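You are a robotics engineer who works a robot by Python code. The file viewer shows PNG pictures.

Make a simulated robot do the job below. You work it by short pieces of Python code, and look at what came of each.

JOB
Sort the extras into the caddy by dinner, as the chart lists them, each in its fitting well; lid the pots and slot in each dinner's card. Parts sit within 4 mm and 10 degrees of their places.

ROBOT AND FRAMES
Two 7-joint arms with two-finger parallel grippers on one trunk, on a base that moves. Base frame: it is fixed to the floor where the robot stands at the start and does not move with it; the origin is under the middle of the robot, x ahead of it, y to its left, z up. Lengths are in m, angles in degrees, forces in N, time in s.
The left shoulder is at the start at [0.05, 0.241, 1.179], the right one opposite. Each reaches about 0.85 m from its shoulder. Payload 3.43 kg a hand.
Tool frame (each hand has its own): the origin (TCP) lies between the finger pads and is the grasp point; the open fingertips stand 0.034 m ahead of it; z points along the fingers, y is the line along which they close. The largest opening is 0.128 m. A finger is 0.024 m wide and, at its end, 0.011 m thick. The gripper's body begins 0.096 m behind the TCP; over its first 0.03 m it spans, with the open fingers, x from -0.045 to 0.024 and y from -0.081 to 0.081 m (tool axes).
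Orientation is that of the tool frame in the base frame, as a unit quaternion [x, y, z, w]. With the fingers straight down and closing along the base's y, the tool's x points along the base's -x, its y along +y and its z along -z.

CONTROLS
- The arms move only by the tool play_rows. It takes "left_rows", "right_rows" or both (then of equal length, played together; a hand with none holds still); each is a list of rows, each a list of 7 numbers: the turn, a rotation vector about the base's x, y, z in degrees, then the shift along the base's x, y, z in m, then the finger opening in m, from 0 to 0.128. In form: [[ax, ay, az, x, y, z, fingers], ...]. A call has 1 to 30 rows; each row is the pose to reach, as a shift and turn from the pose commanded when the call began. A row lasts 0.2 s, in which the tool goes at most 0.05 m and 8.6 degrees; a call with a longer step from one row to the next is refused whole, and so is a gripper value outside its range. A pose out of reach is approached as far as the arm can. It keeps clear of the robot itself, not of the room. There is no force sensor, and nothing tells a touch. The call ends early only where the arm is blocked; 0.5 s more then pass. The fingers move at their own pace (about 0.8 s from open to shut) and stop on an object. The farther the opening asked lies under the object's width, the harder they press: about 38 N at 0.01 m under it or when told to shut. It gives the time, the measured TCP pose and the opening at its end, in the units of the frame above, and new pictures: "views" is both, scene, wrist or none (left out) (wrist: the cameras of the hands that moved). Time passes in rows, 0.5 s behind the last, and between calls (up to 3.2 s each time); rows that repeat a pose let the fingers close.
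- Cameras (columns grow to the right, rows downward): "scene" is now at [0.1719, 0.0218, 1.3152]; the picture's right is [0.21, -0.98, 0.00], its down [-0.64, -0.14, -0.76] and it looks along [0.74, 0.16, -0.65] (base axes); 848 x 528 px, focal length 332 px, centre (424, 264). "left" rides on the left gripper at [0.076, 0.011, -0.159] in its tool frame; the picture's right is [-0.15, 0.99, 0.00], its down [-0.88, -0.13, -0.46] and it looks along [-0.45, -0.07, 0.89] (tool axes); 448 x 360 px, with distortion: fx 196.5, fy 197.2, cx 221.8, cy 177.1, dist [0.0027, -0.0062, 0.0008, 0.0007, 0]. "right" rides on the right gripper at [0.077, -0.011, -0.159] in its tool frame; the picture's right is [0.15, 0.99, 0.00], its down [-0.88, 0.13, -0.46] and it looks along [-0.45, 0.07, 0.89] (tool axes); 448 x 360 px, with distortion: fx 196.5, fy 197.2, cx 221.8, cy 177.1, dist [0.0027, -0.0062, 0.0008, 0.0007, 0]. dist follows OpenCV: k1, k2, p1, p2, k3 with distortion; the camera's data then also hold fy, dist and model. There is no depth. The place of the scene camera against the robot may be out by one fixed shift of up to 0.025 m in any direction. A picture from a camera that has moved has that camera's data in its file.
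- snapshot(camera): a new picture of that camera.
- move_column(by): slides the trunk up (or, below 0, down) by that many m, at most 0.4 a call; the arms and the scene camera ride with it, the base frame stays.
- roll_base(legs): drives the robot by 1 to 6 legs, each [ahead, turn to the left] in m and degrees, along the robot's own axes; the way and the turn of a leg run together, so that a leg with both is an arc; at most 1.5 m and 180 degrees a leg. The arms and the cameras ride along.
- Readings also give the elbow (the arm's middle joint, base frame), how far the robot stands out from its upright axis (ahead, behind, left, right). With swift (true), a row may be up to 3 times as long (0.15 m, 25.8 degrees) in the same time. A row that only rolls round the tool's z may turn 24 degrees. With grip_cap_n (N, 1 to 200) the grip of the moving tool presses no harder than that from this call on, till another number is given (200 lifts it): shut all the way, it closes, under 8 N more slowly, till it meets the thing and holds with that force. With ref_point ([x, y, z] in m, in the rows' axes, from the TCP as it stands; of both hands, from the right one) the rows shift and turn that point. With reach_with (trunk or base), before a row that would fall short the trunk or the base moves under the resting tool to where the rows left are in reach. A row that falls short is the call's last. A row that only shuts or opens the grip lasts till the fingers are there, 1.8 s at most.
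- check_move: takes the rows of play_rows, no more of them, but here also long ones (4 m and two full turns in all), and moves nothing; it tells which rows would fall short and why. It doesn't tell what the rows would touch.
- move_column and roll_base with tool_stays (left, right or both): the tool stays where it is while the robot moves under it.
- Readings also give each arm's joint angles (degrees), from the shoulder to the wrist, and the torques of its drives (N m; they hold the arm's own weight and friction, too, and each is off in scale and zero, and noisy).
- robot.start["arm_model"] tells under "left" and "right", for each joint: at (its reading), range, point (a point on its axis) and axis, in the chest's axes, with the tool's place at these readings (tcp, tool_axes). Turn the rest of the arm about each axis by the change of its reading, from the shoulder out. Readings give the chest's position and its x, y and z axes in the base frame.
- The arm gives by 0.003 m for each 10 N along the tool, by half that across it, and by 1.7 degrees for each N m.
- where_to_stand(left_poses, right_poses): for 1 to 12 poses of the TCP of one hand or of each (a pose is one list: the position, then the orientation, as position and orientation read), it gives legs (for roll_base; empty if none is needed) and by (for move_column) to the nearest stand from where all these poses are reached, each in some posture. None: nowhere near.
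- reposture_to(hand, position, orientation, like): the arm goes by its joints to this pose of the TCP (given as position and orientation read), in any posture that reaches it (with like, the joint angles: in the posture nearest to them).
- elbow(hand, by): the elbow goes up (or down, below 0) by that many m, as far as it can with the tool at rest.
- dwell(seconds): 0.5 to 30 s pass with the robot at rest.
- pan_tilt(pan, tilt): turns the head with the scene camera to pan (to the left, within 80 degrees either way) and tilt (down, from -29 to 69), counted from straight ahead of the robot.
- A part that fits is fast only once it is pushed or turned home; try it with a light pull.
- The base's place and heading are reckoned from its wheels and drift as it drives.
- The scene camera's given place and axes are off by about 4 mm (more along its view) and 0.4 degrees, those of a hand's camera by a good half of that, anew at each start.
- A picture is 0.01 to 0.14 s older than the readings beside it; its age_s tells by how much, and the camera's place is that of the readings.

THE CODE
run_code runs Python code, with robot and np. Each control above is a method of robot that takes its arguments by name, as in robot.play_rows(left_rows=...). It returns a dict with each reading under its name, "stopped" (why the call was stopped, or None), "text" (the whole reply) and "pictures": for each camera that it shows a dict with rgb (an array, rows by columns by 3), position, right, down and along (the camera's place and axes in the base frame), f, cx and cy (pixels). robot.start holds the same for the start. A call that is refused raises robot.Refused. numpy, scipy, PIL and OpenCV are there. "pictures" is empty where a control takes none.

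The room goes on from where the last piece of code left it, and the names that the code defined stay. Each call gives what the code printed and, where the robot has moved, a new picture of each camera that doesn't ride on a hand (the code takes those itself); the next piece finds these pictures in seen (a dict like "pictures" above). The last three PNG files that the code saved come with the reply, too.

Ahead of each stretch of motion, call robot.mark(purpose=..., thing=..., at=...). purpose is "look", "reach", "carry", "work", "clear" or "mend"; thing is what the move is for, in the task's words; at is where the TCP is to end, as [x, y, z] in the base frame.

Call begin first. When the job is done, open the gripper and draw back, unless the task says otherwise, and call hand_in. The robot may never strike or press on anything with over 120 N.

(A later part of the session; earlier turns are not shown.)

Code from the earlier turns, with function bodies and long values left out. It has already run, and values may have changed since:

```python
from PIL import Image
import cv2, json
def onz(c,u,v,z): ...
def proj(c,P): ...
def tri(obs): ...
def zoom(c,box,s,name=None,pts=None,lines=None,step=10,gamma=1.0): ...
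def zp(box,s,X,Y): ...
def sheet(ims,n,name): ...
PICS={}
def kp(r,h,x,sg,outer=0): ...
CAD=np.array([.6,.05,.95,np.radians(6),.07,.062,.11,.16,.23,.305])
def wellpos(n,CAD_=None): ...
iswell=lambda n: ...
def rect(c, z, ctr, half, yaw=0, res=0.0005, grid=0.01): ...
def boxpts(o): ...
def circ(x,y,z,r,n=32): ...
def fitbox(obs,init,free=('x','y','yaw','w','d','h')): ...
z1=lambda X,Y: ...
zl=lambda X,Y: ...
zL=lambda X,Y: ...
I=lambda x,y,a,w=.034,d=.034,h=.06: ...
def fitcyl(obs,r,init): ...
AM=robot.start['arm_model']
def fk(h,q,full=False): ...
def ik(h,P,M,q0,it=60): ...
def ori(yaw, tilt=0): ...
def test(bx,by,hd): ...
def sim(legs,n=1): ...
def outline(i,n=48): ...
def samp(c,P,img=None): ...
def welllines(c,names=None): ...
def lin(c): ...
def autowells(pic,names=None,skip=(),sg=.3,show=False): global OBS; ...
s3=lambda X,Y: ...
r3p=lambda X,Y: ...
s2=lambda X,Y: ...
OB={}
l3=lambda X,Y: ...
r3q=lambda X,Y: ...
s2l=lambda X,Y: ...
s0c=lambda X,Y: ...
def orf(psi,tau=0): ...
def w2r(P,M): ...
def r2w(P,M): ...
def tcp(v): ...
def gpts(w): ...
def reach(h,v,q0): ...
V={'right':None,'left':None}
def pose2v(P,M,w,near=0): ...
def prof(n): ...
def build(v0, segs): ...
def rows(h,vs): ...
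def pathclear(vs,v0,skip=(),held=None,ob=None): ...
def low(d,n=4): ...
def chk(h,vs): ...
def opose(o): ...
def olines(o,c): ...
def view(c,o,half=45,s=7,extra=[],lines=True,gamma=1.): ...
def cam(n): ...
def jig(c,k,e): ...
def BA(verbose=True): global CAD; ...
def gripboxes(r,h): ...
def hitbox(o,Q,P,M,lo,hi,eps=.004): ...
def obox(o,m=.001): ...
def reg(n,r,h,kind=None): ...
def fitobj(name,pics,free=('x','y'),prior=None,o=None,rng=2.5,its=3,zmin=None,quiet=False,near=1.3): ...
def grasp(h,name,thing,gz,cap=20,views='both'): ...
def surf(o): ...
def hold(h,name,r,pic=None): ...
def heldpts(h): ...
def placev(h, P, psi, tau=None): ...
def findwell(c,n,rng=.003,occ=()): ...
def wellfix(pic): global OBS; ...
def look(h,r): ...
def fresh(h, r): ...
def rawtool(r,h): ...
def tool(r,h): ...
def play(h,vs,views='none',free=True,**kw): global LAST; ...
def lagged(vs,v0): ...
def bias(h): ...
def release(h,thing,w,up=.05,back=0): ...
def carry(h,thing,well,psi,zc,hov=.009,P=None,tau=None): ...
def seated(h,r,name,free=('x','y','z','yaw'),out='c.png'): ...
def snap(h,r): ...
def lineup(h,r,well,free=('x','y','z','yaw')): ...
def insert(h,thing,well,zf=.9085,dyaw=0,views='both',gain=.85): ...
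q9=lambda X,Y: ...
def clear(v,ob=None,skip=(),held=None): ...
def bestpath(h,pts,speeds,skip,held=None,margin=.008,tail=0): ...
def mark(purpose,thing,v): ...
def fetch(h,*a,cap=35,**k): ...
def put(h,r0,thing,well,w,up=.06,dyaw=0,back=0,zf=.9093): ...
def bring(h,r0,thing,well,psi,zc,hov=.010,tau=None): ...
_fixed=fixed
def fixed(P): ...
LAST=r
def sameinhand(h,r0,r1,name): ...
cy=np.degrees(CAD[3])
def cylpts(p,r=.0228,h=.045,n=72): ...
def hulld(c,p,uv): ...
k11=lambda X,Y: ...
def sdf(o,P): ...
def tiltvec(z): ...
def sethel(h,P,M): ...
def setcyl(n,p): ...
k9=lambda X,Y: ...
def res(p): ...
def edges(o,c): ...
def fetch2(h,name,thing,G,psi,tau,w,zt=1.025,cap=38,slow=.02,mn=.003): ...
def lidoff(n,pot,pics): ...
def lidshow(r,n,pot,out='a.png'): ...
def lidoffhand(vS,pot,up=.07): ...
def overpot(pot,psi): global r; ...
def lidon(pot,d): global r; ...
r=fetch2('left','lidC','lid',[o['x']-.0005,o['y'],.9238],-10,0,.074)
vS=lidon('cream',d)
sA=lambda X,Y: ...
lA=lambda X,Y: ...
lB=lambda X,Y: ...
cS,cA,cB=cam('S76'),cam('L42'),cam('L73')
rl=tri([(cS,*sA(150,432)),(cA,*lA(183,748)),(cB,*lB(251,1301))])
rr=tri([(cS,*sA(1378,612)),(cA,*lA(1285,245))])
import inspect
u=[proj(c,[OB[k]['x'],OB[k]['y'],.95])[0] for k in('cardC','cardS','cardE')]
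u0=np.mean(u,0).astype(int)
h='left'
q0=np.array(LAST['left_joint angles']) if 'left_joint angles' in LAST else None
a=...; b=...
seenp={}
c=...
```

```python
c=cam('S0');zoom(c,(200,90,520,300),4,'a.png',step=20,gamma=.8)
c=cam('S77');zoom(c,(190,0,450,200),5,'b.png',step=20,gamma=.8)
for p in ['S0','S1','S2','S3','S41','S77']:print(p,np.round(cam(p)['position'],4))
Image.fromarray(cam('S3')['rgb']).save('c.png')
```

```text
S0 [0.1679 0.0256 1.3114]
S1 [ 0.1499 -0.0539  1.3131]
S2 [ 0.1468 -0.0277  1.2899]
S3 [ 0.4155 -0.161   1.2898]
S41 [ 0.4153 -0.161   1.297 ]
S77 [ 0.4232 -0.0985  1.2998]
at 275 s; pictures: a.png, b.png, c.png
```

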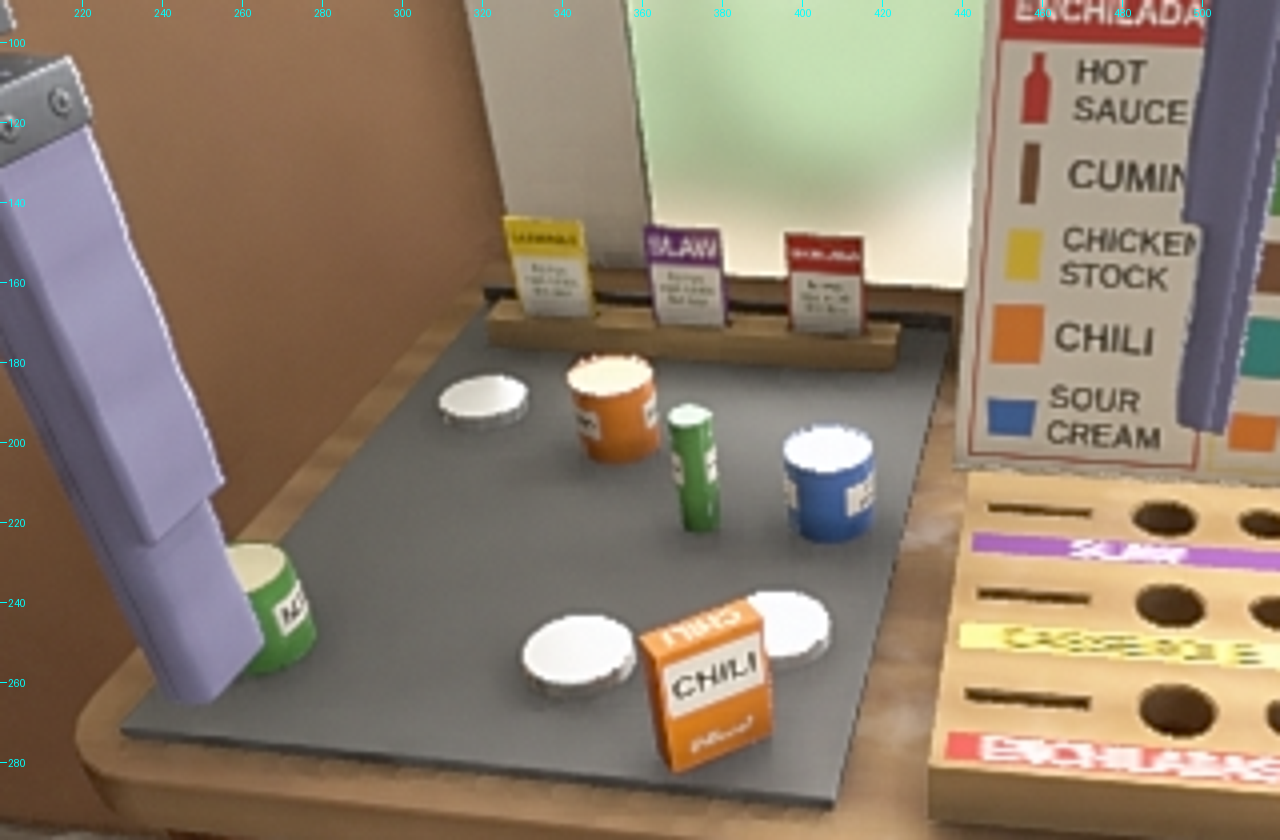

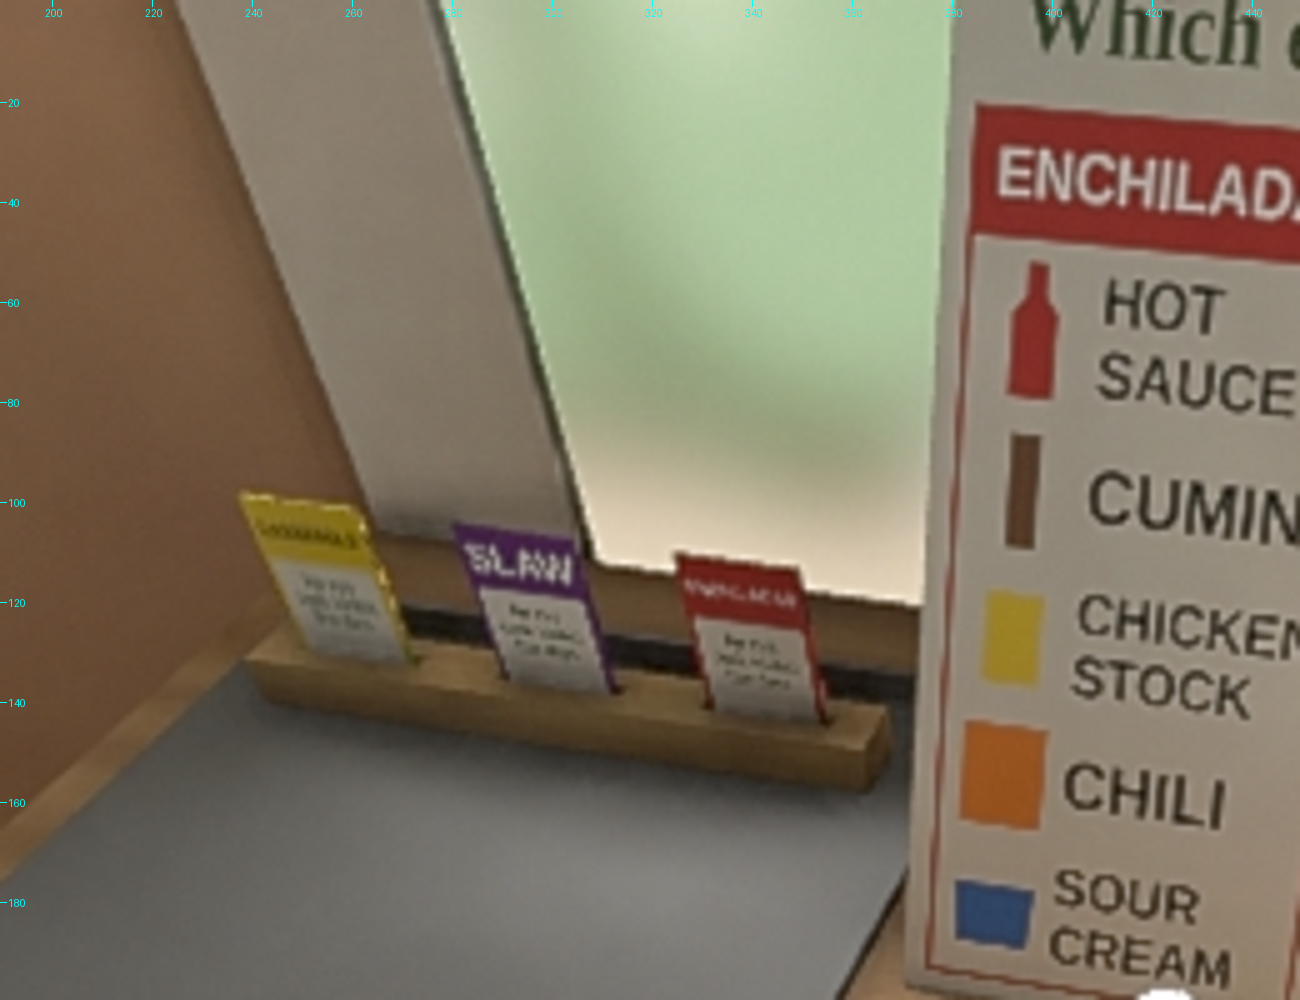

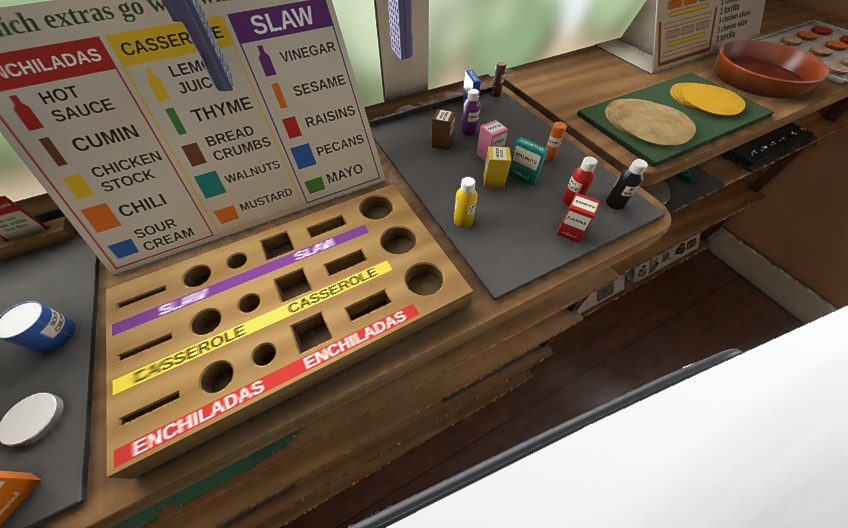

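```python
c=cam('S77');c0=cam('S0')
for z in(.90,.92):
    print(z,'S77 corner',np.round(onz(c,264,106,z),3),'window foot',np.round(onz(c,308,111.5,z),3),np.round(onz(c,373,120.5,z),3),'side wall foot',np.round(onz(c,195,163,z),3))
    print(z,'S0',np.round(onz(c0,352,157,z),3),np.round(onz(c0,385,158.5,z),3),np.round(onz(c0,439,162,z),3),'side',np.round(onz(c0,280,203,z),3))
# chart left edge: plane intersection of two views
def plane(c,a,b):
    P=np.array(c['position']);n=np.cross(onz(c,*a,.9)-P,onz(c,*b,.9)-P);n/=np.linalg.norm(n);return n,n@P
n1,d1=plane(c,(370.5,196),(379.5,2));n2,d2=plane(c0,(438,205),(445.3,95));n3,d3=plane(cam('S3'),(114,271),(0,128))
for z in(.92,1.0,1.1,1.2):
    print(z,np.round(np.linalg.lstsq(np.array([n1,n2,n3])[:,:2],np.array([d1,d2,d3])-z*np.array([n1,n2,n3])[:,2],rcond=None)[0],3))
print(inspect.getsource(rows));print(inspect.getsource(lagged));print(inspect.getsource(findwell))
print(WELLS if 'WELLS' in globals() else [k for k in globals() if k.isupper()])
```

```text
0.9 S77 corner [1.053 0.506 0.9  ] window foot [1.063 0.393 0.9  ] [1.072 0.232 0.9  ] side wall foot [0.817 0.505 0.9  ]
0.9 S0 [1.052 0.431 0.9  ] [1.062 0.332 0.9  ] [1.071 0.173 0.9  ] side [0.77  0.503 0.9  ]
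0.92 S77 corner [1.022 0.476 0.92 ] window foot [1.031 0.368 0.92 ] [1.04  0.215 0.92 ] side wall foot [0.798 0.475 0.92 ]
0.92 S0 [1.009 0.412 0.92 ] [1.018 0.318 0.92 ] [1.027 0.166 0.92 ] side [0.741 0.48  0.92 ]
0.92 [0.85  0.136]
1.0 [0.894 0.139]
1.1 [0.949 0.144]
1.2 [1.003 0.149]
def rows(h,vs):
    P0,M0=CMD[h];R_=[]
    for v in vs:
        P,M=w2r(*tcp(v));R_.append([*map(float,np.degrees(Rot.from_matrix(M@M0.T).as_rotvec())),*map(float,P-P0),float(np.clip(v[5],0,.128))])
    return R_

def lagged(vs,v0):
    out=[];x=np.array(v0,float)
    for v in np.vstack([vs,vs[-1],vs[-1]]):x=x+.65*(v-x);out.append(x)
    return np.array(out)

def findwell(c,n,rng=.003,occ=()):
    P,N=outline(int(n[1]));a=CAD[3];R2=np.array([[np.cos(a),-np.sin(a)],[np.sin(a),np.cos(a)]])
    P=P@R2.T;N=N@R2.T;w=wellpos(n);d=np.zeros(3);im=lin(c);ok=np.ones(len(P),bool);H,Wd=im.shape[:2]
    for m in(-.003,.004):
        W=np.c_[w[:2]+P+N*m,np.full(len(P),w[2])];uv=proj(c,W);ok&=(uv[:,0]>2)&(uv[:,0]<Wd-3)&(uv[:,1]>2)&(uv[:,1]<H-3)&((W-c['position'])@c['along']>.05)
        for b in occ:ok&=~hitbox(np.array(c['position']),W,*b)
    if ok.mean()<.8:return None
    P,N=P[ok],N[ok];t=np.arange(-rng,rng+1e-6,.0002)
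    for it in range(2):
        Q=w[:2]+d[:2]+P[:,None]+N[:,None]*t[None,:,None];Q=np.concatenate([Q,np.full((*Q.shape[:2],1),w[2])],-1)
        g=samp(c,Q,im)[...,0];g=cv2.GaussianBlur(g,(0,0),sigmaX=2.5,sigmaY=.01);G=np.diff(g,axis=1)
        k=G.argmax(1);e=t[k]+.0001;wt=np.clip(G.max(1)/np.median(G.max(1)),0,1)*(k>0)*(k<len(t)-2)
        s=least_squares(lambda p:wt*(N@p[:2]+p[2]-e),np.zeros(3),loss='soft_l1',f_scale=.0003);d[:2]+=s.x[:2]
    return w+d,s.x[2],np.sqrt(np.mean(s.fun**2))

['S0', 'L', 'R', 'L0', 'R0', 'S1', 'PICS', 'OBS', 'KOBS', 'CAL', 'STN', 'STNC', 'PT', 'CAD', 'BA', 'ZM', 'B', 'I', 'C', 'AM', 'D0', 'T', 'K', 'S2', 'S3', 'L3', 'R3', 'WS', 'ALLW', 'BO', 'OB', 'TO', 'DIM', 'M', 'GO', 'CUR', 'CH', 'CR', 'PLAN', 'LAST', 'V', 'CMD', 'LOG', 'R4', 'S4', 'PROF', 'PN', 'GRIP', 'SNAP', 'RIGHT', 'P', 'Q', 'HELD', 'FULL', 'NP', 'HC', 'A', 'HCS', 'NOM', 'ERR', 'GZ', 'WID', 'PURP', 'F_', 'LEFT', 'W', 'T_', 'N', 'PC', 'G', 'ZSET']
at 275 s; pictures: none, as the robot has not moved
```

```python
def edgefit(c,a,b,n=25,rng=4):
    a=np.array(a,float);b=np.array(b,float);T=(b-a)/np.linalg.norm(b-a);Nn=np.array([-T[1],T[0]]);t=np.arange(-rng,rng+.01,.1)
    im=c['rgb'].astype(np.float32);pts=[]
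    for s in np.linspace(0,1,n):
        X=(a+(b-a)*s+t[:,None]*Nn).astype(np.float32)[None]
        g=cv2.remap(im,X[...,0],X[...,1],cv2.INTER_CUBIC)[0];g=cv2.GaussianBlur(g[None],(0,0),sigmaX=4,sigmaY=.01,borderType=cv2.BORDER_REPLICATE)[0]
        k=np.linalg.norm(np.diff(g,axis=0),axis=1).argmax();pts.append(a+(b-a)*s+(t[k]+.05)*Nn)
    pts=np.array(pts);vx,vy,x0,y0=cv2.fitLine(pts.astype(np.float32),cv2.DIST_HUBER,0,.01,.01).ravel()
    d=np.array([vx,vy]);m=np.array([x0,y0]);return m+d*((a-m)@d),m+d*((b-m)@d)
e1=edgefit(c,(260,95),(225.5,3));e2=edgefit(c0,(325,140),(311,65));print(e1,e2)
n1,d1=plane(c,*e1);n2,d2=plane(c0,*e2);print(n1,n2)
for z in(.95,1.0,1.1):print(z,np.round(np.linalg.solve(np.array([n1,n2])[:,:2],np.array([d1,d2])-z*np.array([n1,n2])[:,2]),3))
zoom(c,(0,0,300,420),3,'a.png',step=20,gamma=.7)
zoom(c0,(0,0,424,528),2.4,'b.png',step=20,gamma=.7)
print([ (p,np.round(cam(p)['position'],2),np.round(cam(p)['along'],2)) for p in PICS if p[0]=='L' and cam(p)['position'][1]>.25])
```

```text
(array([261.0429,  94.6014]), array([225.9629,   2.8231])) (array([325.6168, 139.8789]), array([310.9203,  65.0157]))
[ 0.6895 -0.7242 -0.0018] [ 0.477  -0.8789 -0.0011]
0.95 [1.064 0.512]
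1.0 [1.064 0.512]
1.1 [1.064 0.512]
[('L0', array([0.29, 0.31, 1.3 ]), array([ 0.46, -0.07, -0.89])), ('L5', array([0.84, 0.31, 1.31]), array([-0.24,  0.11, -0.96])), ('L42', array([0.84, 0.31, 1.31]), array([-0.24,  0.11, -0.96])), ('L43', array([0.87, 0.29, 1.12]), array([-0.41,  0.22, -0.89])), ('L46', array([0.66, 0.4 , 1.12]), array([-0.42,  0.19, -0.89])), ('L57', array([0.7 , 0.3 , 1.14]), array([ 0.13, -0.46, -0.88])), ('L58', array([0.71, 0.25, 1.1 ]), array([ 0.12, -0.46, -0.88])), ('L73', array([0.9 , 0.4 , 1.09]), array([-0.43,  0.14, -0.89]))]
at 275 s; pictures: a.png, b.png
```

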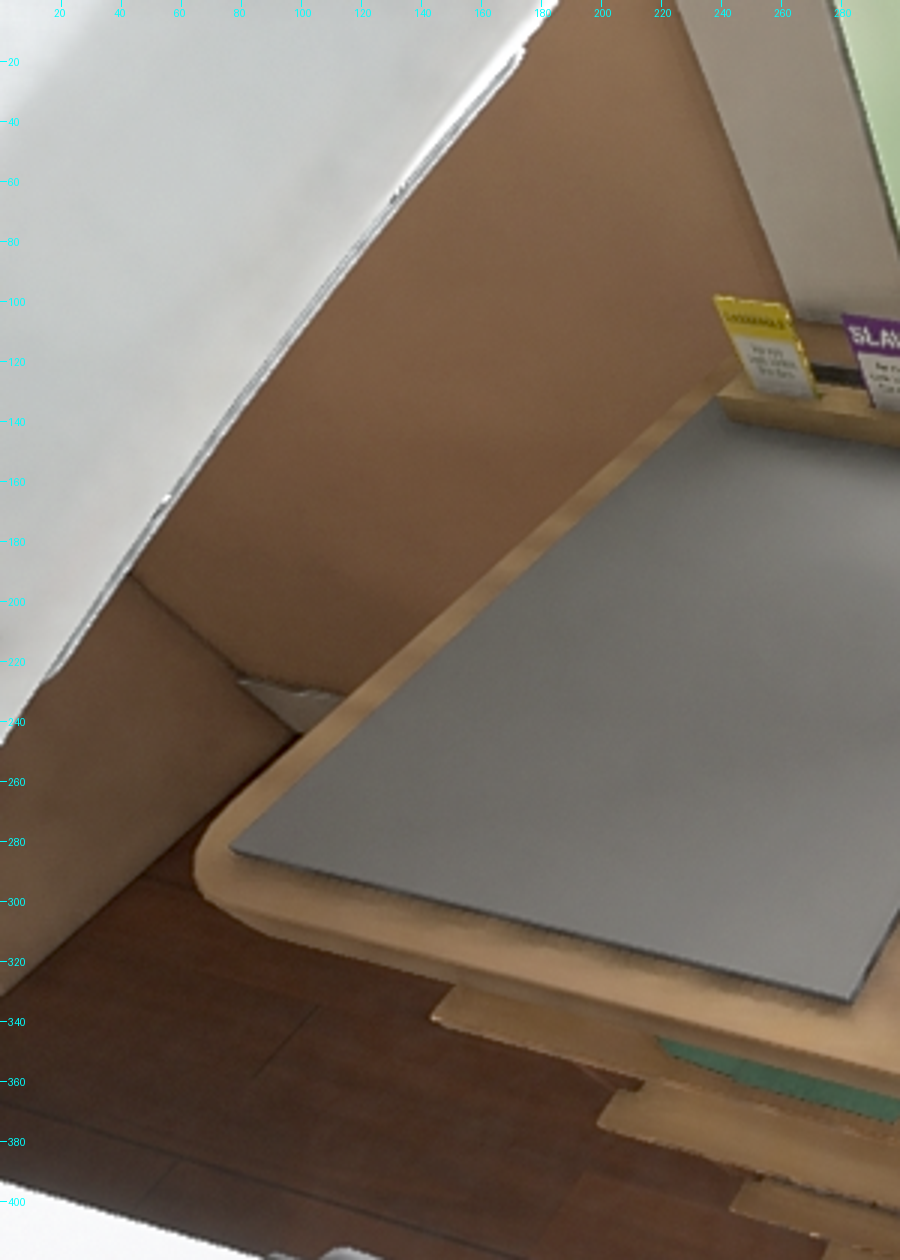

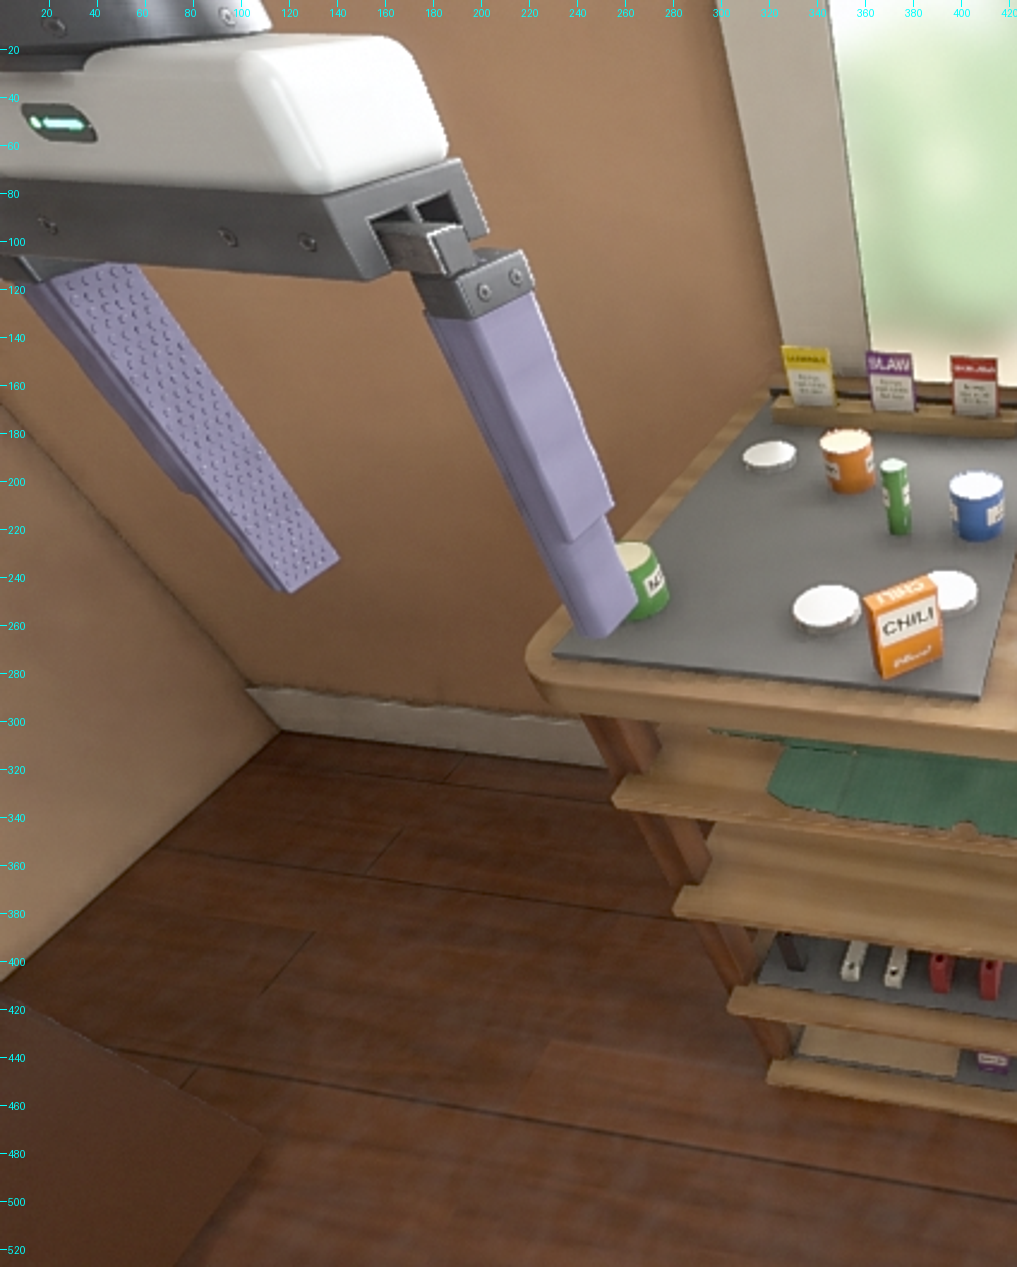

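```python
c=cam('S77');P,M=r2w(*tool(LAST,'left'))
def rect(z,x0,x1,y):return proj(c,np.array([[x0,-y,z],[x1,-y,z],[x1,y,z],[x0,y,z],[x0,-y,z]])@M.T+P)
zoom(c,(560,20,848,400),3,'a.png',lines=[rect(-.096,-.045,.024,.081),rect(-.096,-.02,.02,.06),rect(-.126,-.02,.02,.06)],step=20)
c=cam('S0');P,M=rawtool(robot.start,'left')
zoom(c,(0,0,300,300),3,'b.png',lines=[rect(-.096,-.045,.024,.081),rect(-.096,-.02,.02,.06),rect(-.126,-.02,.02,.06)],step=20)
sheet([zoom(cam(p),(0,0,448,360),1.5,step=50) for p in('L5','L42','L73','L43')],2,'c.png')
```

```text
at 275 s; pictures: a.png, b.png, c.png
```

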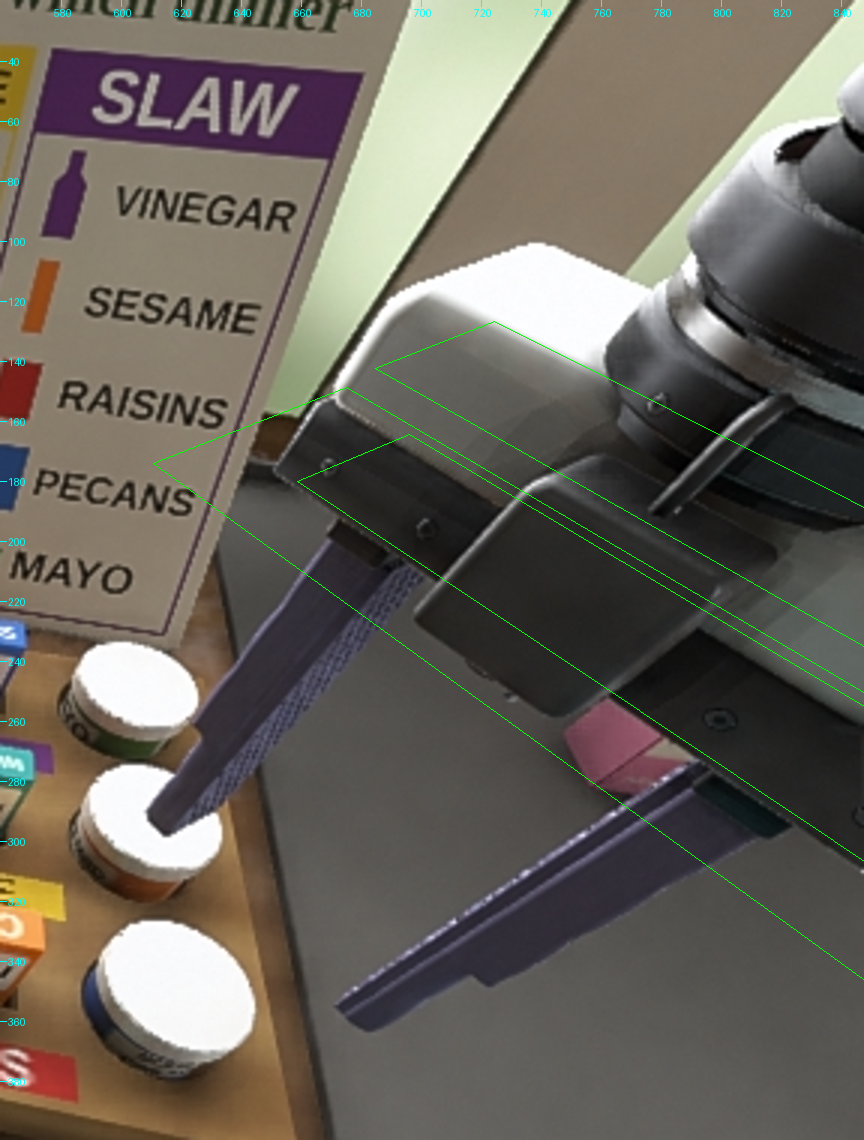

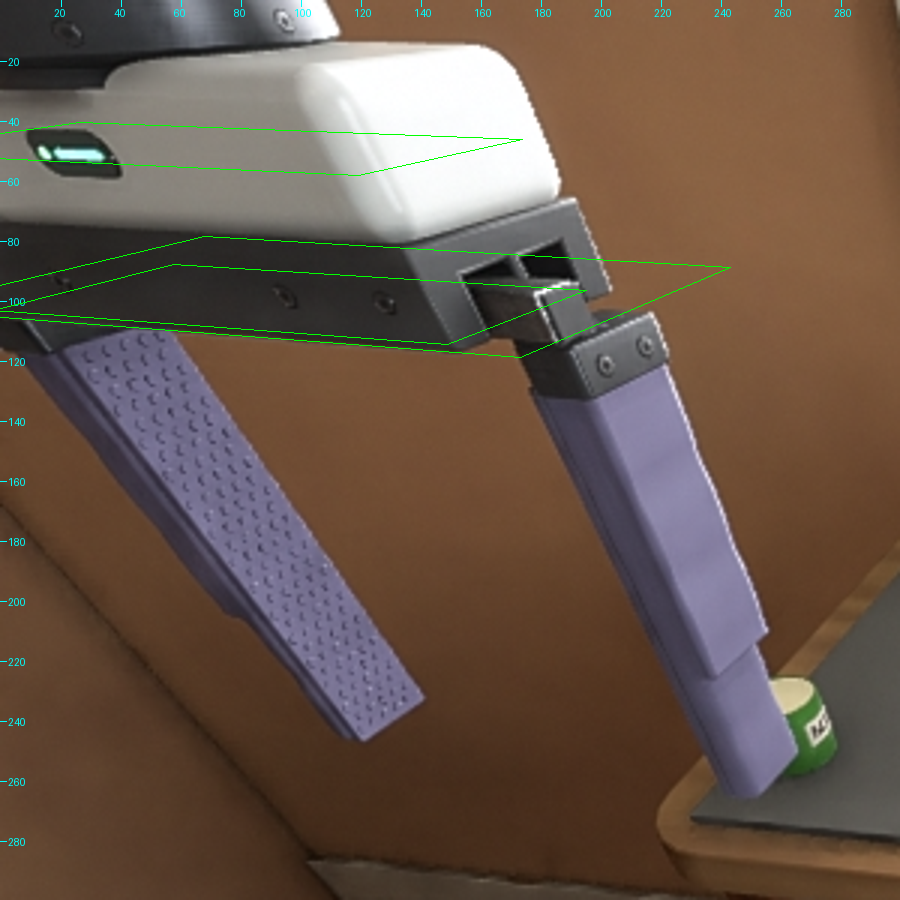

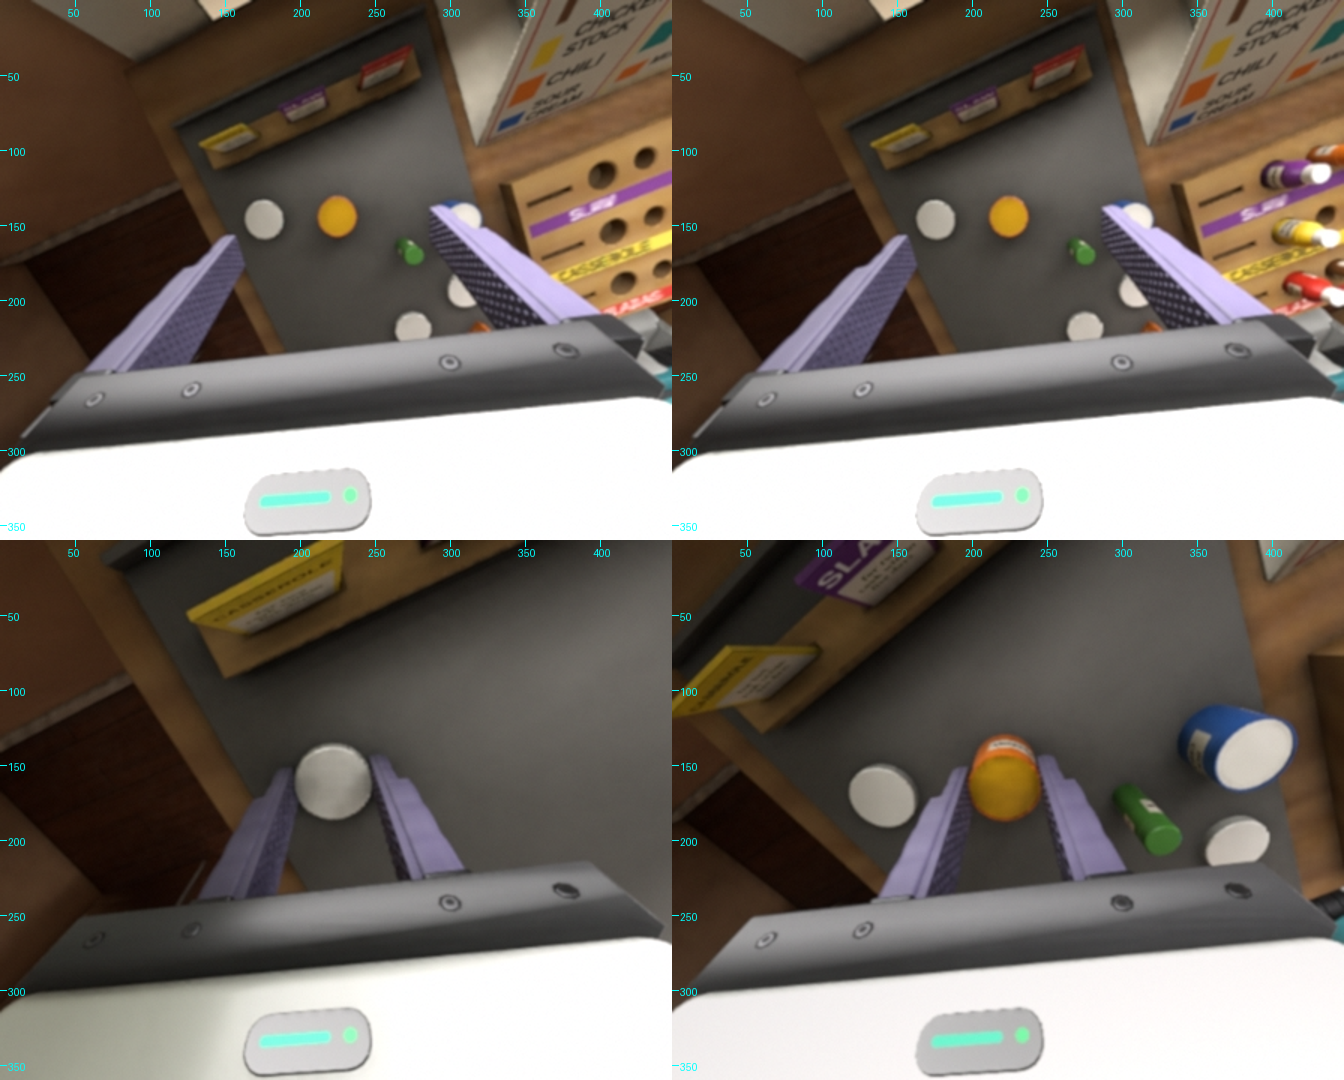

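```python
cands=[p for p in PICS if p[0]=='L' and p!='L0' and p!='L3']
for n in('cardC','cardS','cardE'):
    o=OB[n];ps=[]
    for p in cands:
        c=cam(p);W=np.array([[o['x'],o['y'],.97]]);uv=proj(c,W)[0]
        if (W[0]-c['position'])@c['along']>.05 and 5<uv[0]<443 and 3<uv[1]<200:ps.append(p)
    print(n,ps)
    globals()['ps_'+n]=ps
ims=[]
for n in('cardC','cardS','cardE'):
    ps=[p for p in globals()['ps_'+n] if p!='L5']
    o=dict(OB[n]);o['yaw']=np.radians(3.8)
    o=fitobj(n,ps+['S77','S73','S43'],('x','y','z','yaw','ry','w','d'),o=o,zmin=.928,prior={'x':.004,'y':.003,'z':.004,'w':.002,'d':.001,'ry':.04,'yaw':.04},its=5,rng=3.5,near=2)
    print({k:round(float(v),4) for k,v in o.items() if k!='kind'});globals()['fit_'+n]=o
    ims+=[view(cam(p),o,60,3.7) for p in (ps+['S77','S43','S73'])[:3]]
sheet(ims,3,'a.png')
```

```text
cardC ['L5', 'L42', 'L43', 'L62', 'L73']
cardS ['L5', 'L42', 'L43']
cardE ['L5', 'L42', 'L57']
Traceback (most recent call last):
  File "code81", line 14, in <module>
    o=fitobj(n,ps+['S77','S73','S43'],('x','y','z','yaw','ry','w','d'),o=o,zmin=.928,prior={'x':.004,'y':.003,'z':.004,'w':.002,'d':.001,'ry':.04,'yaw':.04},its=5,rng=3.5,near=2)
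  File "code22", line 6, in fitobj
    p0=np.array([o[f] for f in free]);pr=np.array([(prior or {}).get(f,{'yaw':.1,'rx':.03,'ry':.03}.get(f,.005)) for f in free])
                 ~^^^
KeyError: 'ry'
at 275 s; pictures: none, as the robot has not moved
```

```python
ims=[]
for n in('cardC','cardS','cardE'):
    ps=[p for p in globals()['ps_'+n] if p!='L5']
    o=dict(OB[n]);o['yaw']=np.radians(3.8);o['rx']=o['ry']=0.
    o=fitobj(n,ps+['S77','S73','S43'],('x','y','z','yaw','ry','w','d'),o=o,zmin=.928,prior={'x':.004,'y':.003,'z':.004,'w':.002,'d':.001,'ry':.04,'yaw':.04},its=5,rng=3.5,near=2)
    print({k:round(float(v),4) for k,v in o.items() if k!='kind'});globals()['fit_'+n]=o
    ims+=[view(cam(p),o,60,3.2) for p in (ps+['S77','S43','S73'])[:4]]
sheet(ims,4,'a.png')
```

```text
cardC n 410 med px 0.41 {'x': 2.0, 'y': 1.4, 'z': -0.5, 'yaw': -1.8, 'ry': -1.3, 'w': 0.0, 'd': 0.0}
{'x': 0.9274, 'y': 0.4155, 'yaw': 0.0343, 'w': 0.0512, 'd': 0.004, 'h': 0.08, 'z': 0.9077, 'rx': 0.0, 'ry': -0.0229}
cardS n 341 med px 0.44 {'x': -0.7, 'y': -1.3, 'z': -0.3, 'yaw': -8.8, 'ry': 0.7, 'w': 0.0, 'd': 0.0}
{'x': 0.9304, 'y': 0.3234, 'yaw': -0.088, 'w': 0.0507, 'd': 0.004, 'h': 0.08, 'z': 0.9078, 'rx': 0.0, 'ry': 0.0117}
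cardE n 425 med px 0.66 {'x': -4.0, 'y': -2.0, 'z': 3.1, 'yaw': -3.3, 'ry': 1.8, 'w': 0.0, 'd': 0.0}
{'x': 0.9332, 'y': 0.233, 'yaw': 0.0084, 'w': 0.0509, 'd': 0.004, 'h': 0.08, 'z': 0.9112, 'rx': 0.0, 'ry': 0.0316}
at 275 s; pictures: a.png
```

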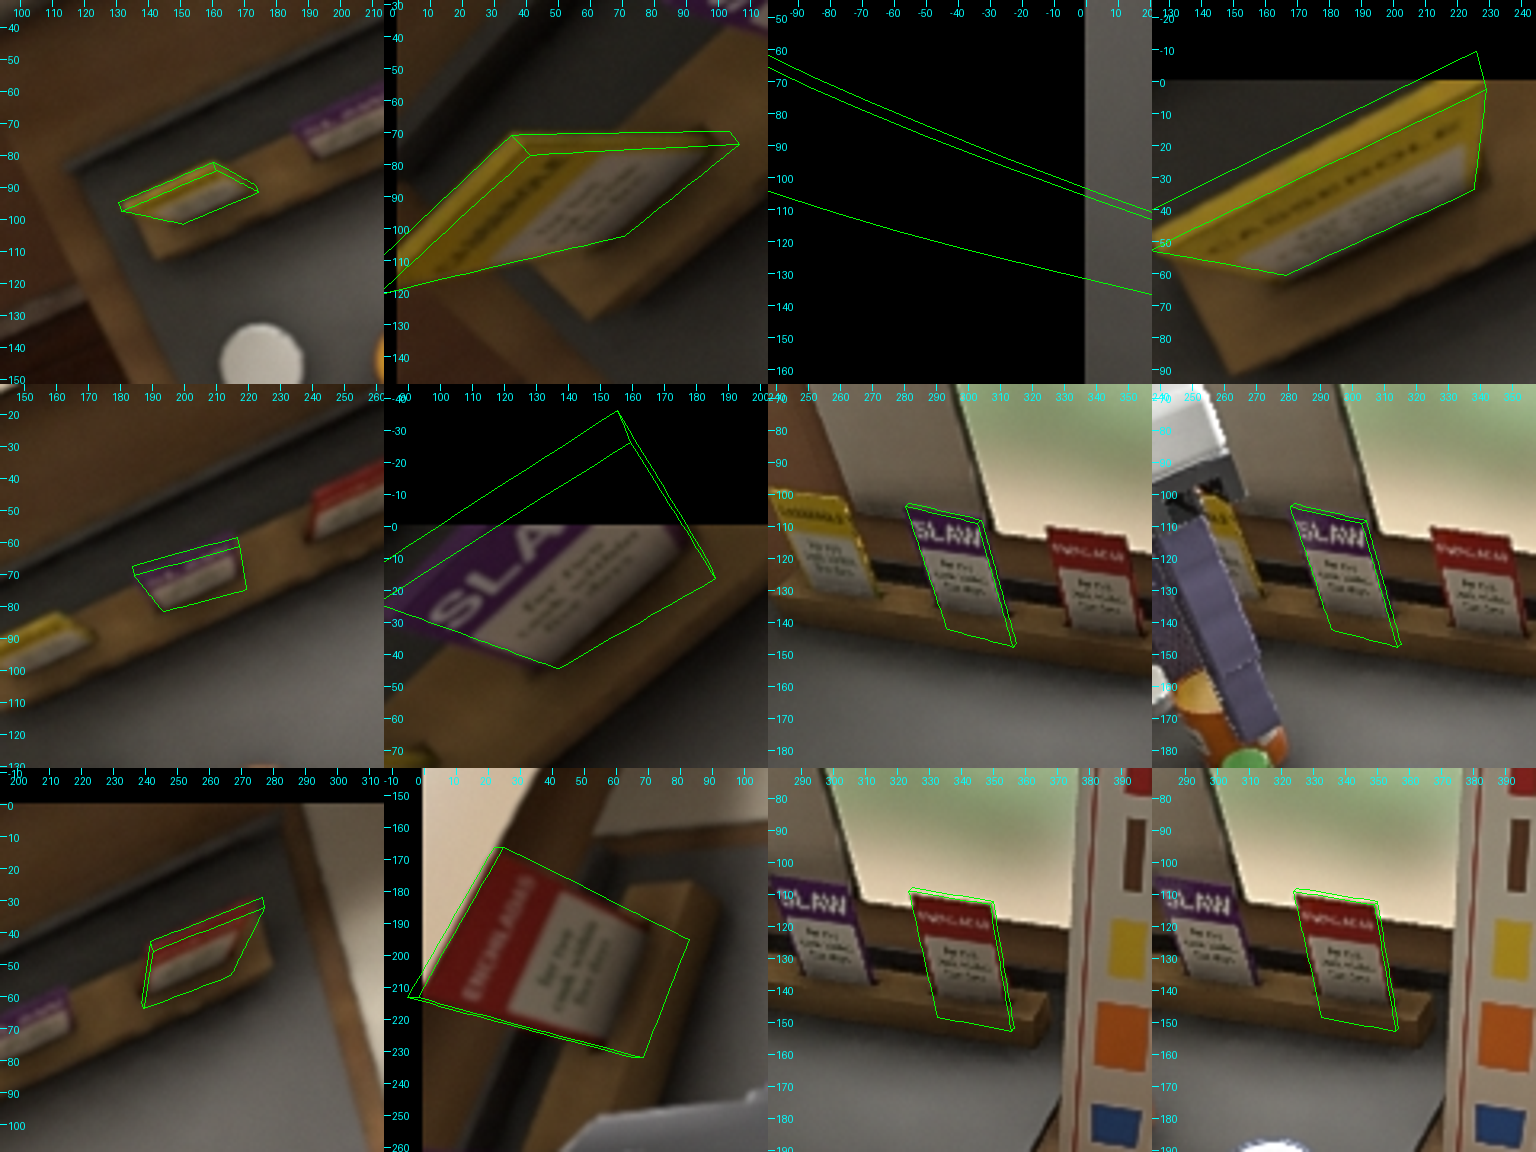

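```python
RY=np.radians(3.8)
for n in('cardC','cardS','cardE'):OB[n].update(yaw=RY,rx=0.,ry=0.,w=.050)
OB['rack']=dict(kind='box',x=.931,y=.3245,yaw=RY,w=.27,d=.03,h=.02,z=.906)
_gpts=gpts
def gpts(w):
    P=_gpts(w).copy();m=(P[:,2]<-.095)&(P[:,2]>-.127);P[m,1]=np.clip(P[m,1],-max(.067,w/2+.018),max(.067,w/2+.018));return P
def fixed(P):
    d=_fixed(P);d['chart']-=.004;d['wall']=(1.06-P[:,0]).min();return d
h='left';o=OB['cardS']
v=np.array([o['x'],o['y'],.966,3.8,22,.068]);v[:3]-=bias(h);p=v.copy();p[2]=V[h][2]
vs,cl=bestpath(h,[p,v],[.042,.02],[],margin=.014,tail=0);print(len(vs),low(cl,8));print(chk(h,vs));print(np.round(vs[-9:],3),bias(h))
```

```text
Traceback (most recent call last):
  File "code83", line 12, in <module>
    vs,cl=bestpath(h,[p,v],[.042,.02],[],margin=.014,tail=0);print(len(vs),low(cl,8));print(chk(h,vs));print(np.round(vs[-9:],3),bias(h))
          ~~~~~~~~^^^^^^^^^^^^^^^^^^^^^^^^^^^^^^^^^^^^^^^^^^
  File "code35", line 30, in bestpath
    raise RuntimeError('no path '+str(low(cl)))
RuntimeError: no path [('cardS', 8.8), ('chart', 13.4), ('cardC', 16.3), ('cardE', 16.8)]
at 275 s; pictures: none, as the robot has not moved
```

```python
from math import comb
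def bez(ctrl,vmax=.042,vend=.016,vstart=.02,acc=.012,ang=7.5):
    # smooth curve through pose space, timed with soft start and stop
    C_=np.array(ctrl,float);n=len(C_)-1;t=np.linspace(0,1,600)
    X=sum(comb(n,i)*(t**i*(1-t)**(n-i))[:,None]*C_[i] for i in range(n+1));return timed(X,vmax,vend,vstart,acc,ang)
def timed(X,vmax=.042,vend=.016,vstart=.02,acc=.012,ang=7.5,endlen=.03,startlen=.0):
    d=np.diff(X,axis=0);ds=np.maximum(np.linalg.norm(d[:,:3],axis=1),np.hypot(d[:,3],d[:,4])/ang*vmax)+1e-9;s=np.r_[0,np.cumsum(ds)];L=s[-1];m=(s[1:]+s[:-1])/2
    sp=np.minimum.reduce([np.full_like(m,vmax),np.sqrt(.004**2+2*acc*m),np.sqrt(.002**2+2*acc*.6*(L-m)),np.sqrt(vend**2+2*acc*np.maximum(0,L-m-endlen)),np.sqrt(vstart**2+2*acc*np.maximum(0,m-startlen))])
    T=np.r_[0,np.cumsum(ds/sp)];k=int(np.ceil(T[-1]));tt=np.linspace(0,T[-1],k+1)[1:]
    return np.stack([np.interp(tt,T,X[:,j]) for j in range(6)],1)
def route(v0,up,mid,down,v1,**k):
    # straight up, a curve through the control points, straight down
    a=np.array(v0,float);a[2]+=up;b=np.array(v1,float);b[2]+=down
    C_=np.array([a]+list(mid)+[b],float);n=len(C_)-1;t=np.linspace(0,1,600)
    X=sum(comb(n,i)*(t**i*(1-t)**(n-i))[:,None]*C_[i] for i in range(n+1))
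    X=np.vstack([np.linspace(v0,a,30)[:-1],X,np.linspace(b,v1,30)[1:]]);return timed(X,endlen=down,startlen=up,**k)
def allclear(vs,v0,skip=(),held=None):
    a=pathclear(vs,v0,skip,held);b=pathclear(lagged(vs,v0),v0,skip,held);return {k:min(a[k],b[k]) for k in a}
def at(v,**k):
    v=np.array(v,float)
    for n,x in k.items():v['x y z psi tau w'.split().index(n)]=x
    return v
v0=V[h];mid=[at(v,x=.70,y=.05,z=1.05,psi=-10,tau=8),at(v,x=.80,y=.30,z=1.05,tau=18),at(v,z=1.05)]
vs=route(v0,0,mid,.028,v,vmax=.044);print(len(vs),low(allclear(vs,v0),8));print(chk(h,vs));print(np.round(vs,3))
```

```text
21 [('cardS', 5.3), ('cardC', 16.0), ('cardE', 16.0), ('rack', 20.7), ('lemon', 37.4), ('mat', 40.4), ('vinegar', 41.7), ('chili', 46.9)]
every row is in reach
[[  0.632  -0.247   1.035 -43.87    0.261   0.063]
 [  0.637  -0.226   1.036 -41.488   0.829   0.063]
 [  0.645  -0.193   1.037 -37.932   1.725   0.064]
 [  0.656  -0.151   1.039 -33.584   2.905   0.065]
 [  0.668  -0.109   1.041 -29.367   4.146   0.065]
 [  0.68   -0.068   1.042 -25.345   5.43    0.066]
 [  0.694  -0.026   1.044 -21.515   6.757   0.066]
 [  0.709   0.015   1.045 -17.874   8.127   0.066]
 [  0.725   0.055   1.046 -14.426   9.539   0.067]
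 [  0.742   0.095   1.046 -11.174  10.993   0.067]
 [  0.761   0.135   1.047  -8.129  12.49    0.067]
 [  0.782   0.173   1.046  -5.306  14.028   0.068]
 [  0.805   0.21    1.046  -2.728  15.607   0.068]
 [  0.831   0.245   1.044  -0.433  17.22    0.068]
 [  0.86    0.278   1.04    1.515  18.853   0.068]
 [  0.89    0.303   1.033   2.899  20.333   0.068]
 [  0.916   0.319   1.021   3.62   21.444   0.068]
 [  0.93    0.325   1.001   3.798  21.972   0.068]
 [  0.931   0.325   0.984   3.8    22.      0.068]
 [  0.931   0.325   0.972   3.8    22.      0.068]
 [  0.931   0.325   0.966   3.8    22.      0.068]]
at 275 s; pictures: scene
```

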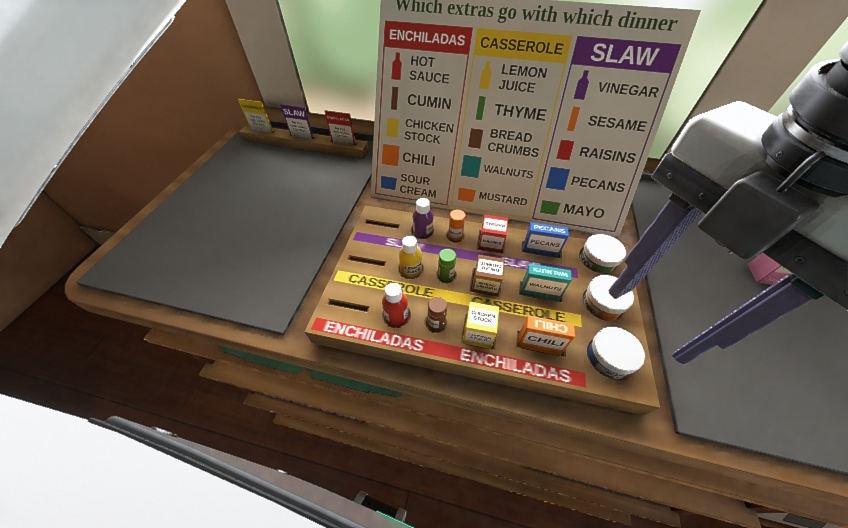

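```python
mid=[at(v,x=.70,y=.05,z=1.05,psi=-10,tau=8),at(v,x=.76,y=.315,z=1.05,tau=18),at(v,x=.90,y=.323,z=1.04)]
vs=route(v0,0,mid,.022,v,vmax=.044,vend=.014);cl=allclear(vs,v0);print(len(vs),low(cl,6));t=chk(h,vs);print(t)
assert min(cl.values())>.007 and 'every row' in t
mark('reach','SLAW card',v);r=play(h,vs,'both');a,b=look(h,r)
c=cam(a);zoom(c,(0,20,448,260),3,'a.png',lines=sum([olines(OB[k],c) for k in('cardC','cardS','cardE')],[]),step=20,gamma=.7)
zoom(c,(0,20,448,260),3,'b.png',step=20,gamma=.7)
view(cam(b),OB['cardS'],70,7).save('c.png')
```

```text
21 [('cardS', 6.5), ('cardC', 16.0), ('cardE', 16.6), ('rack', 20.7), ('lemon', 37.0), ('mat', 40.4)]
every row is in reach
Traceback (most recent call last):
  File "code85", line 4, in <module>
    assert min(cl.values())>.007 and 'every row' in t
           ^^^^^^^^^^^^^^^^^^^^^^^^^^^^^^^^^^^^^^^^^^
AssertionError
at 275 s; pictures: scene
```

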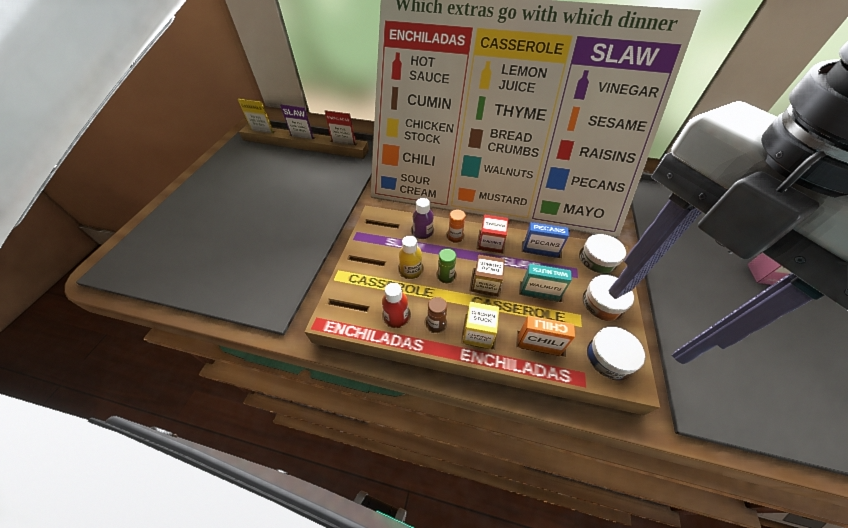

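```python
v[5]=.071
mid=[at(v,x=.70,y=.05,z=1.05,psi=-10,tau=8),at(v,x=.76,y=.335,z=1.05,tau=18),at(v,x=.90,y=.325,z=1.04)]
vs=route(v0,0,mid,.022,v,vmax=.044,vend=.014);cl=allclear(vs,v0);print(len(vs),low(cl,6));t=chk(h,vs);print(t)
assert min(cl.values())>.007 and 'every row' in t
mark('reach','SLAW card',v);r=play(h,vs,'both');a,b=look(h,r)
c=cam(a);zoom(c,(0,20,448,260),3,'a.png',lines=sum([olines(OB[k],c) for k in('cardC','cardS','cardE')],[]),step=20,gamma=.7)
zoom(c,(0,20,448,260),3,'b.png',step=20,gamma=.7)
view(cam(b),OB['cardS'],70,7).save('c.png')
```

```text
22 [('cardS', 9.4), ('cardC', 14.8), ('cardE', 15.3), ('rack', 20.7), ('lemon', 36.8), ('mat', 40.4)]
every row is in reach
left 22 rows; err [ 1.2 -0.3 -0.4] deg [-0.1  0.3 -0.2] w 0.071 q [ 104.   51. -114.   59.  -80.   62.   12.] zc 1.1902 
L78 no wells
S78 3 wells, mean offset [0.2 0.3]
at 280 s; pictures: scene, a.png, b.png, c.png
```

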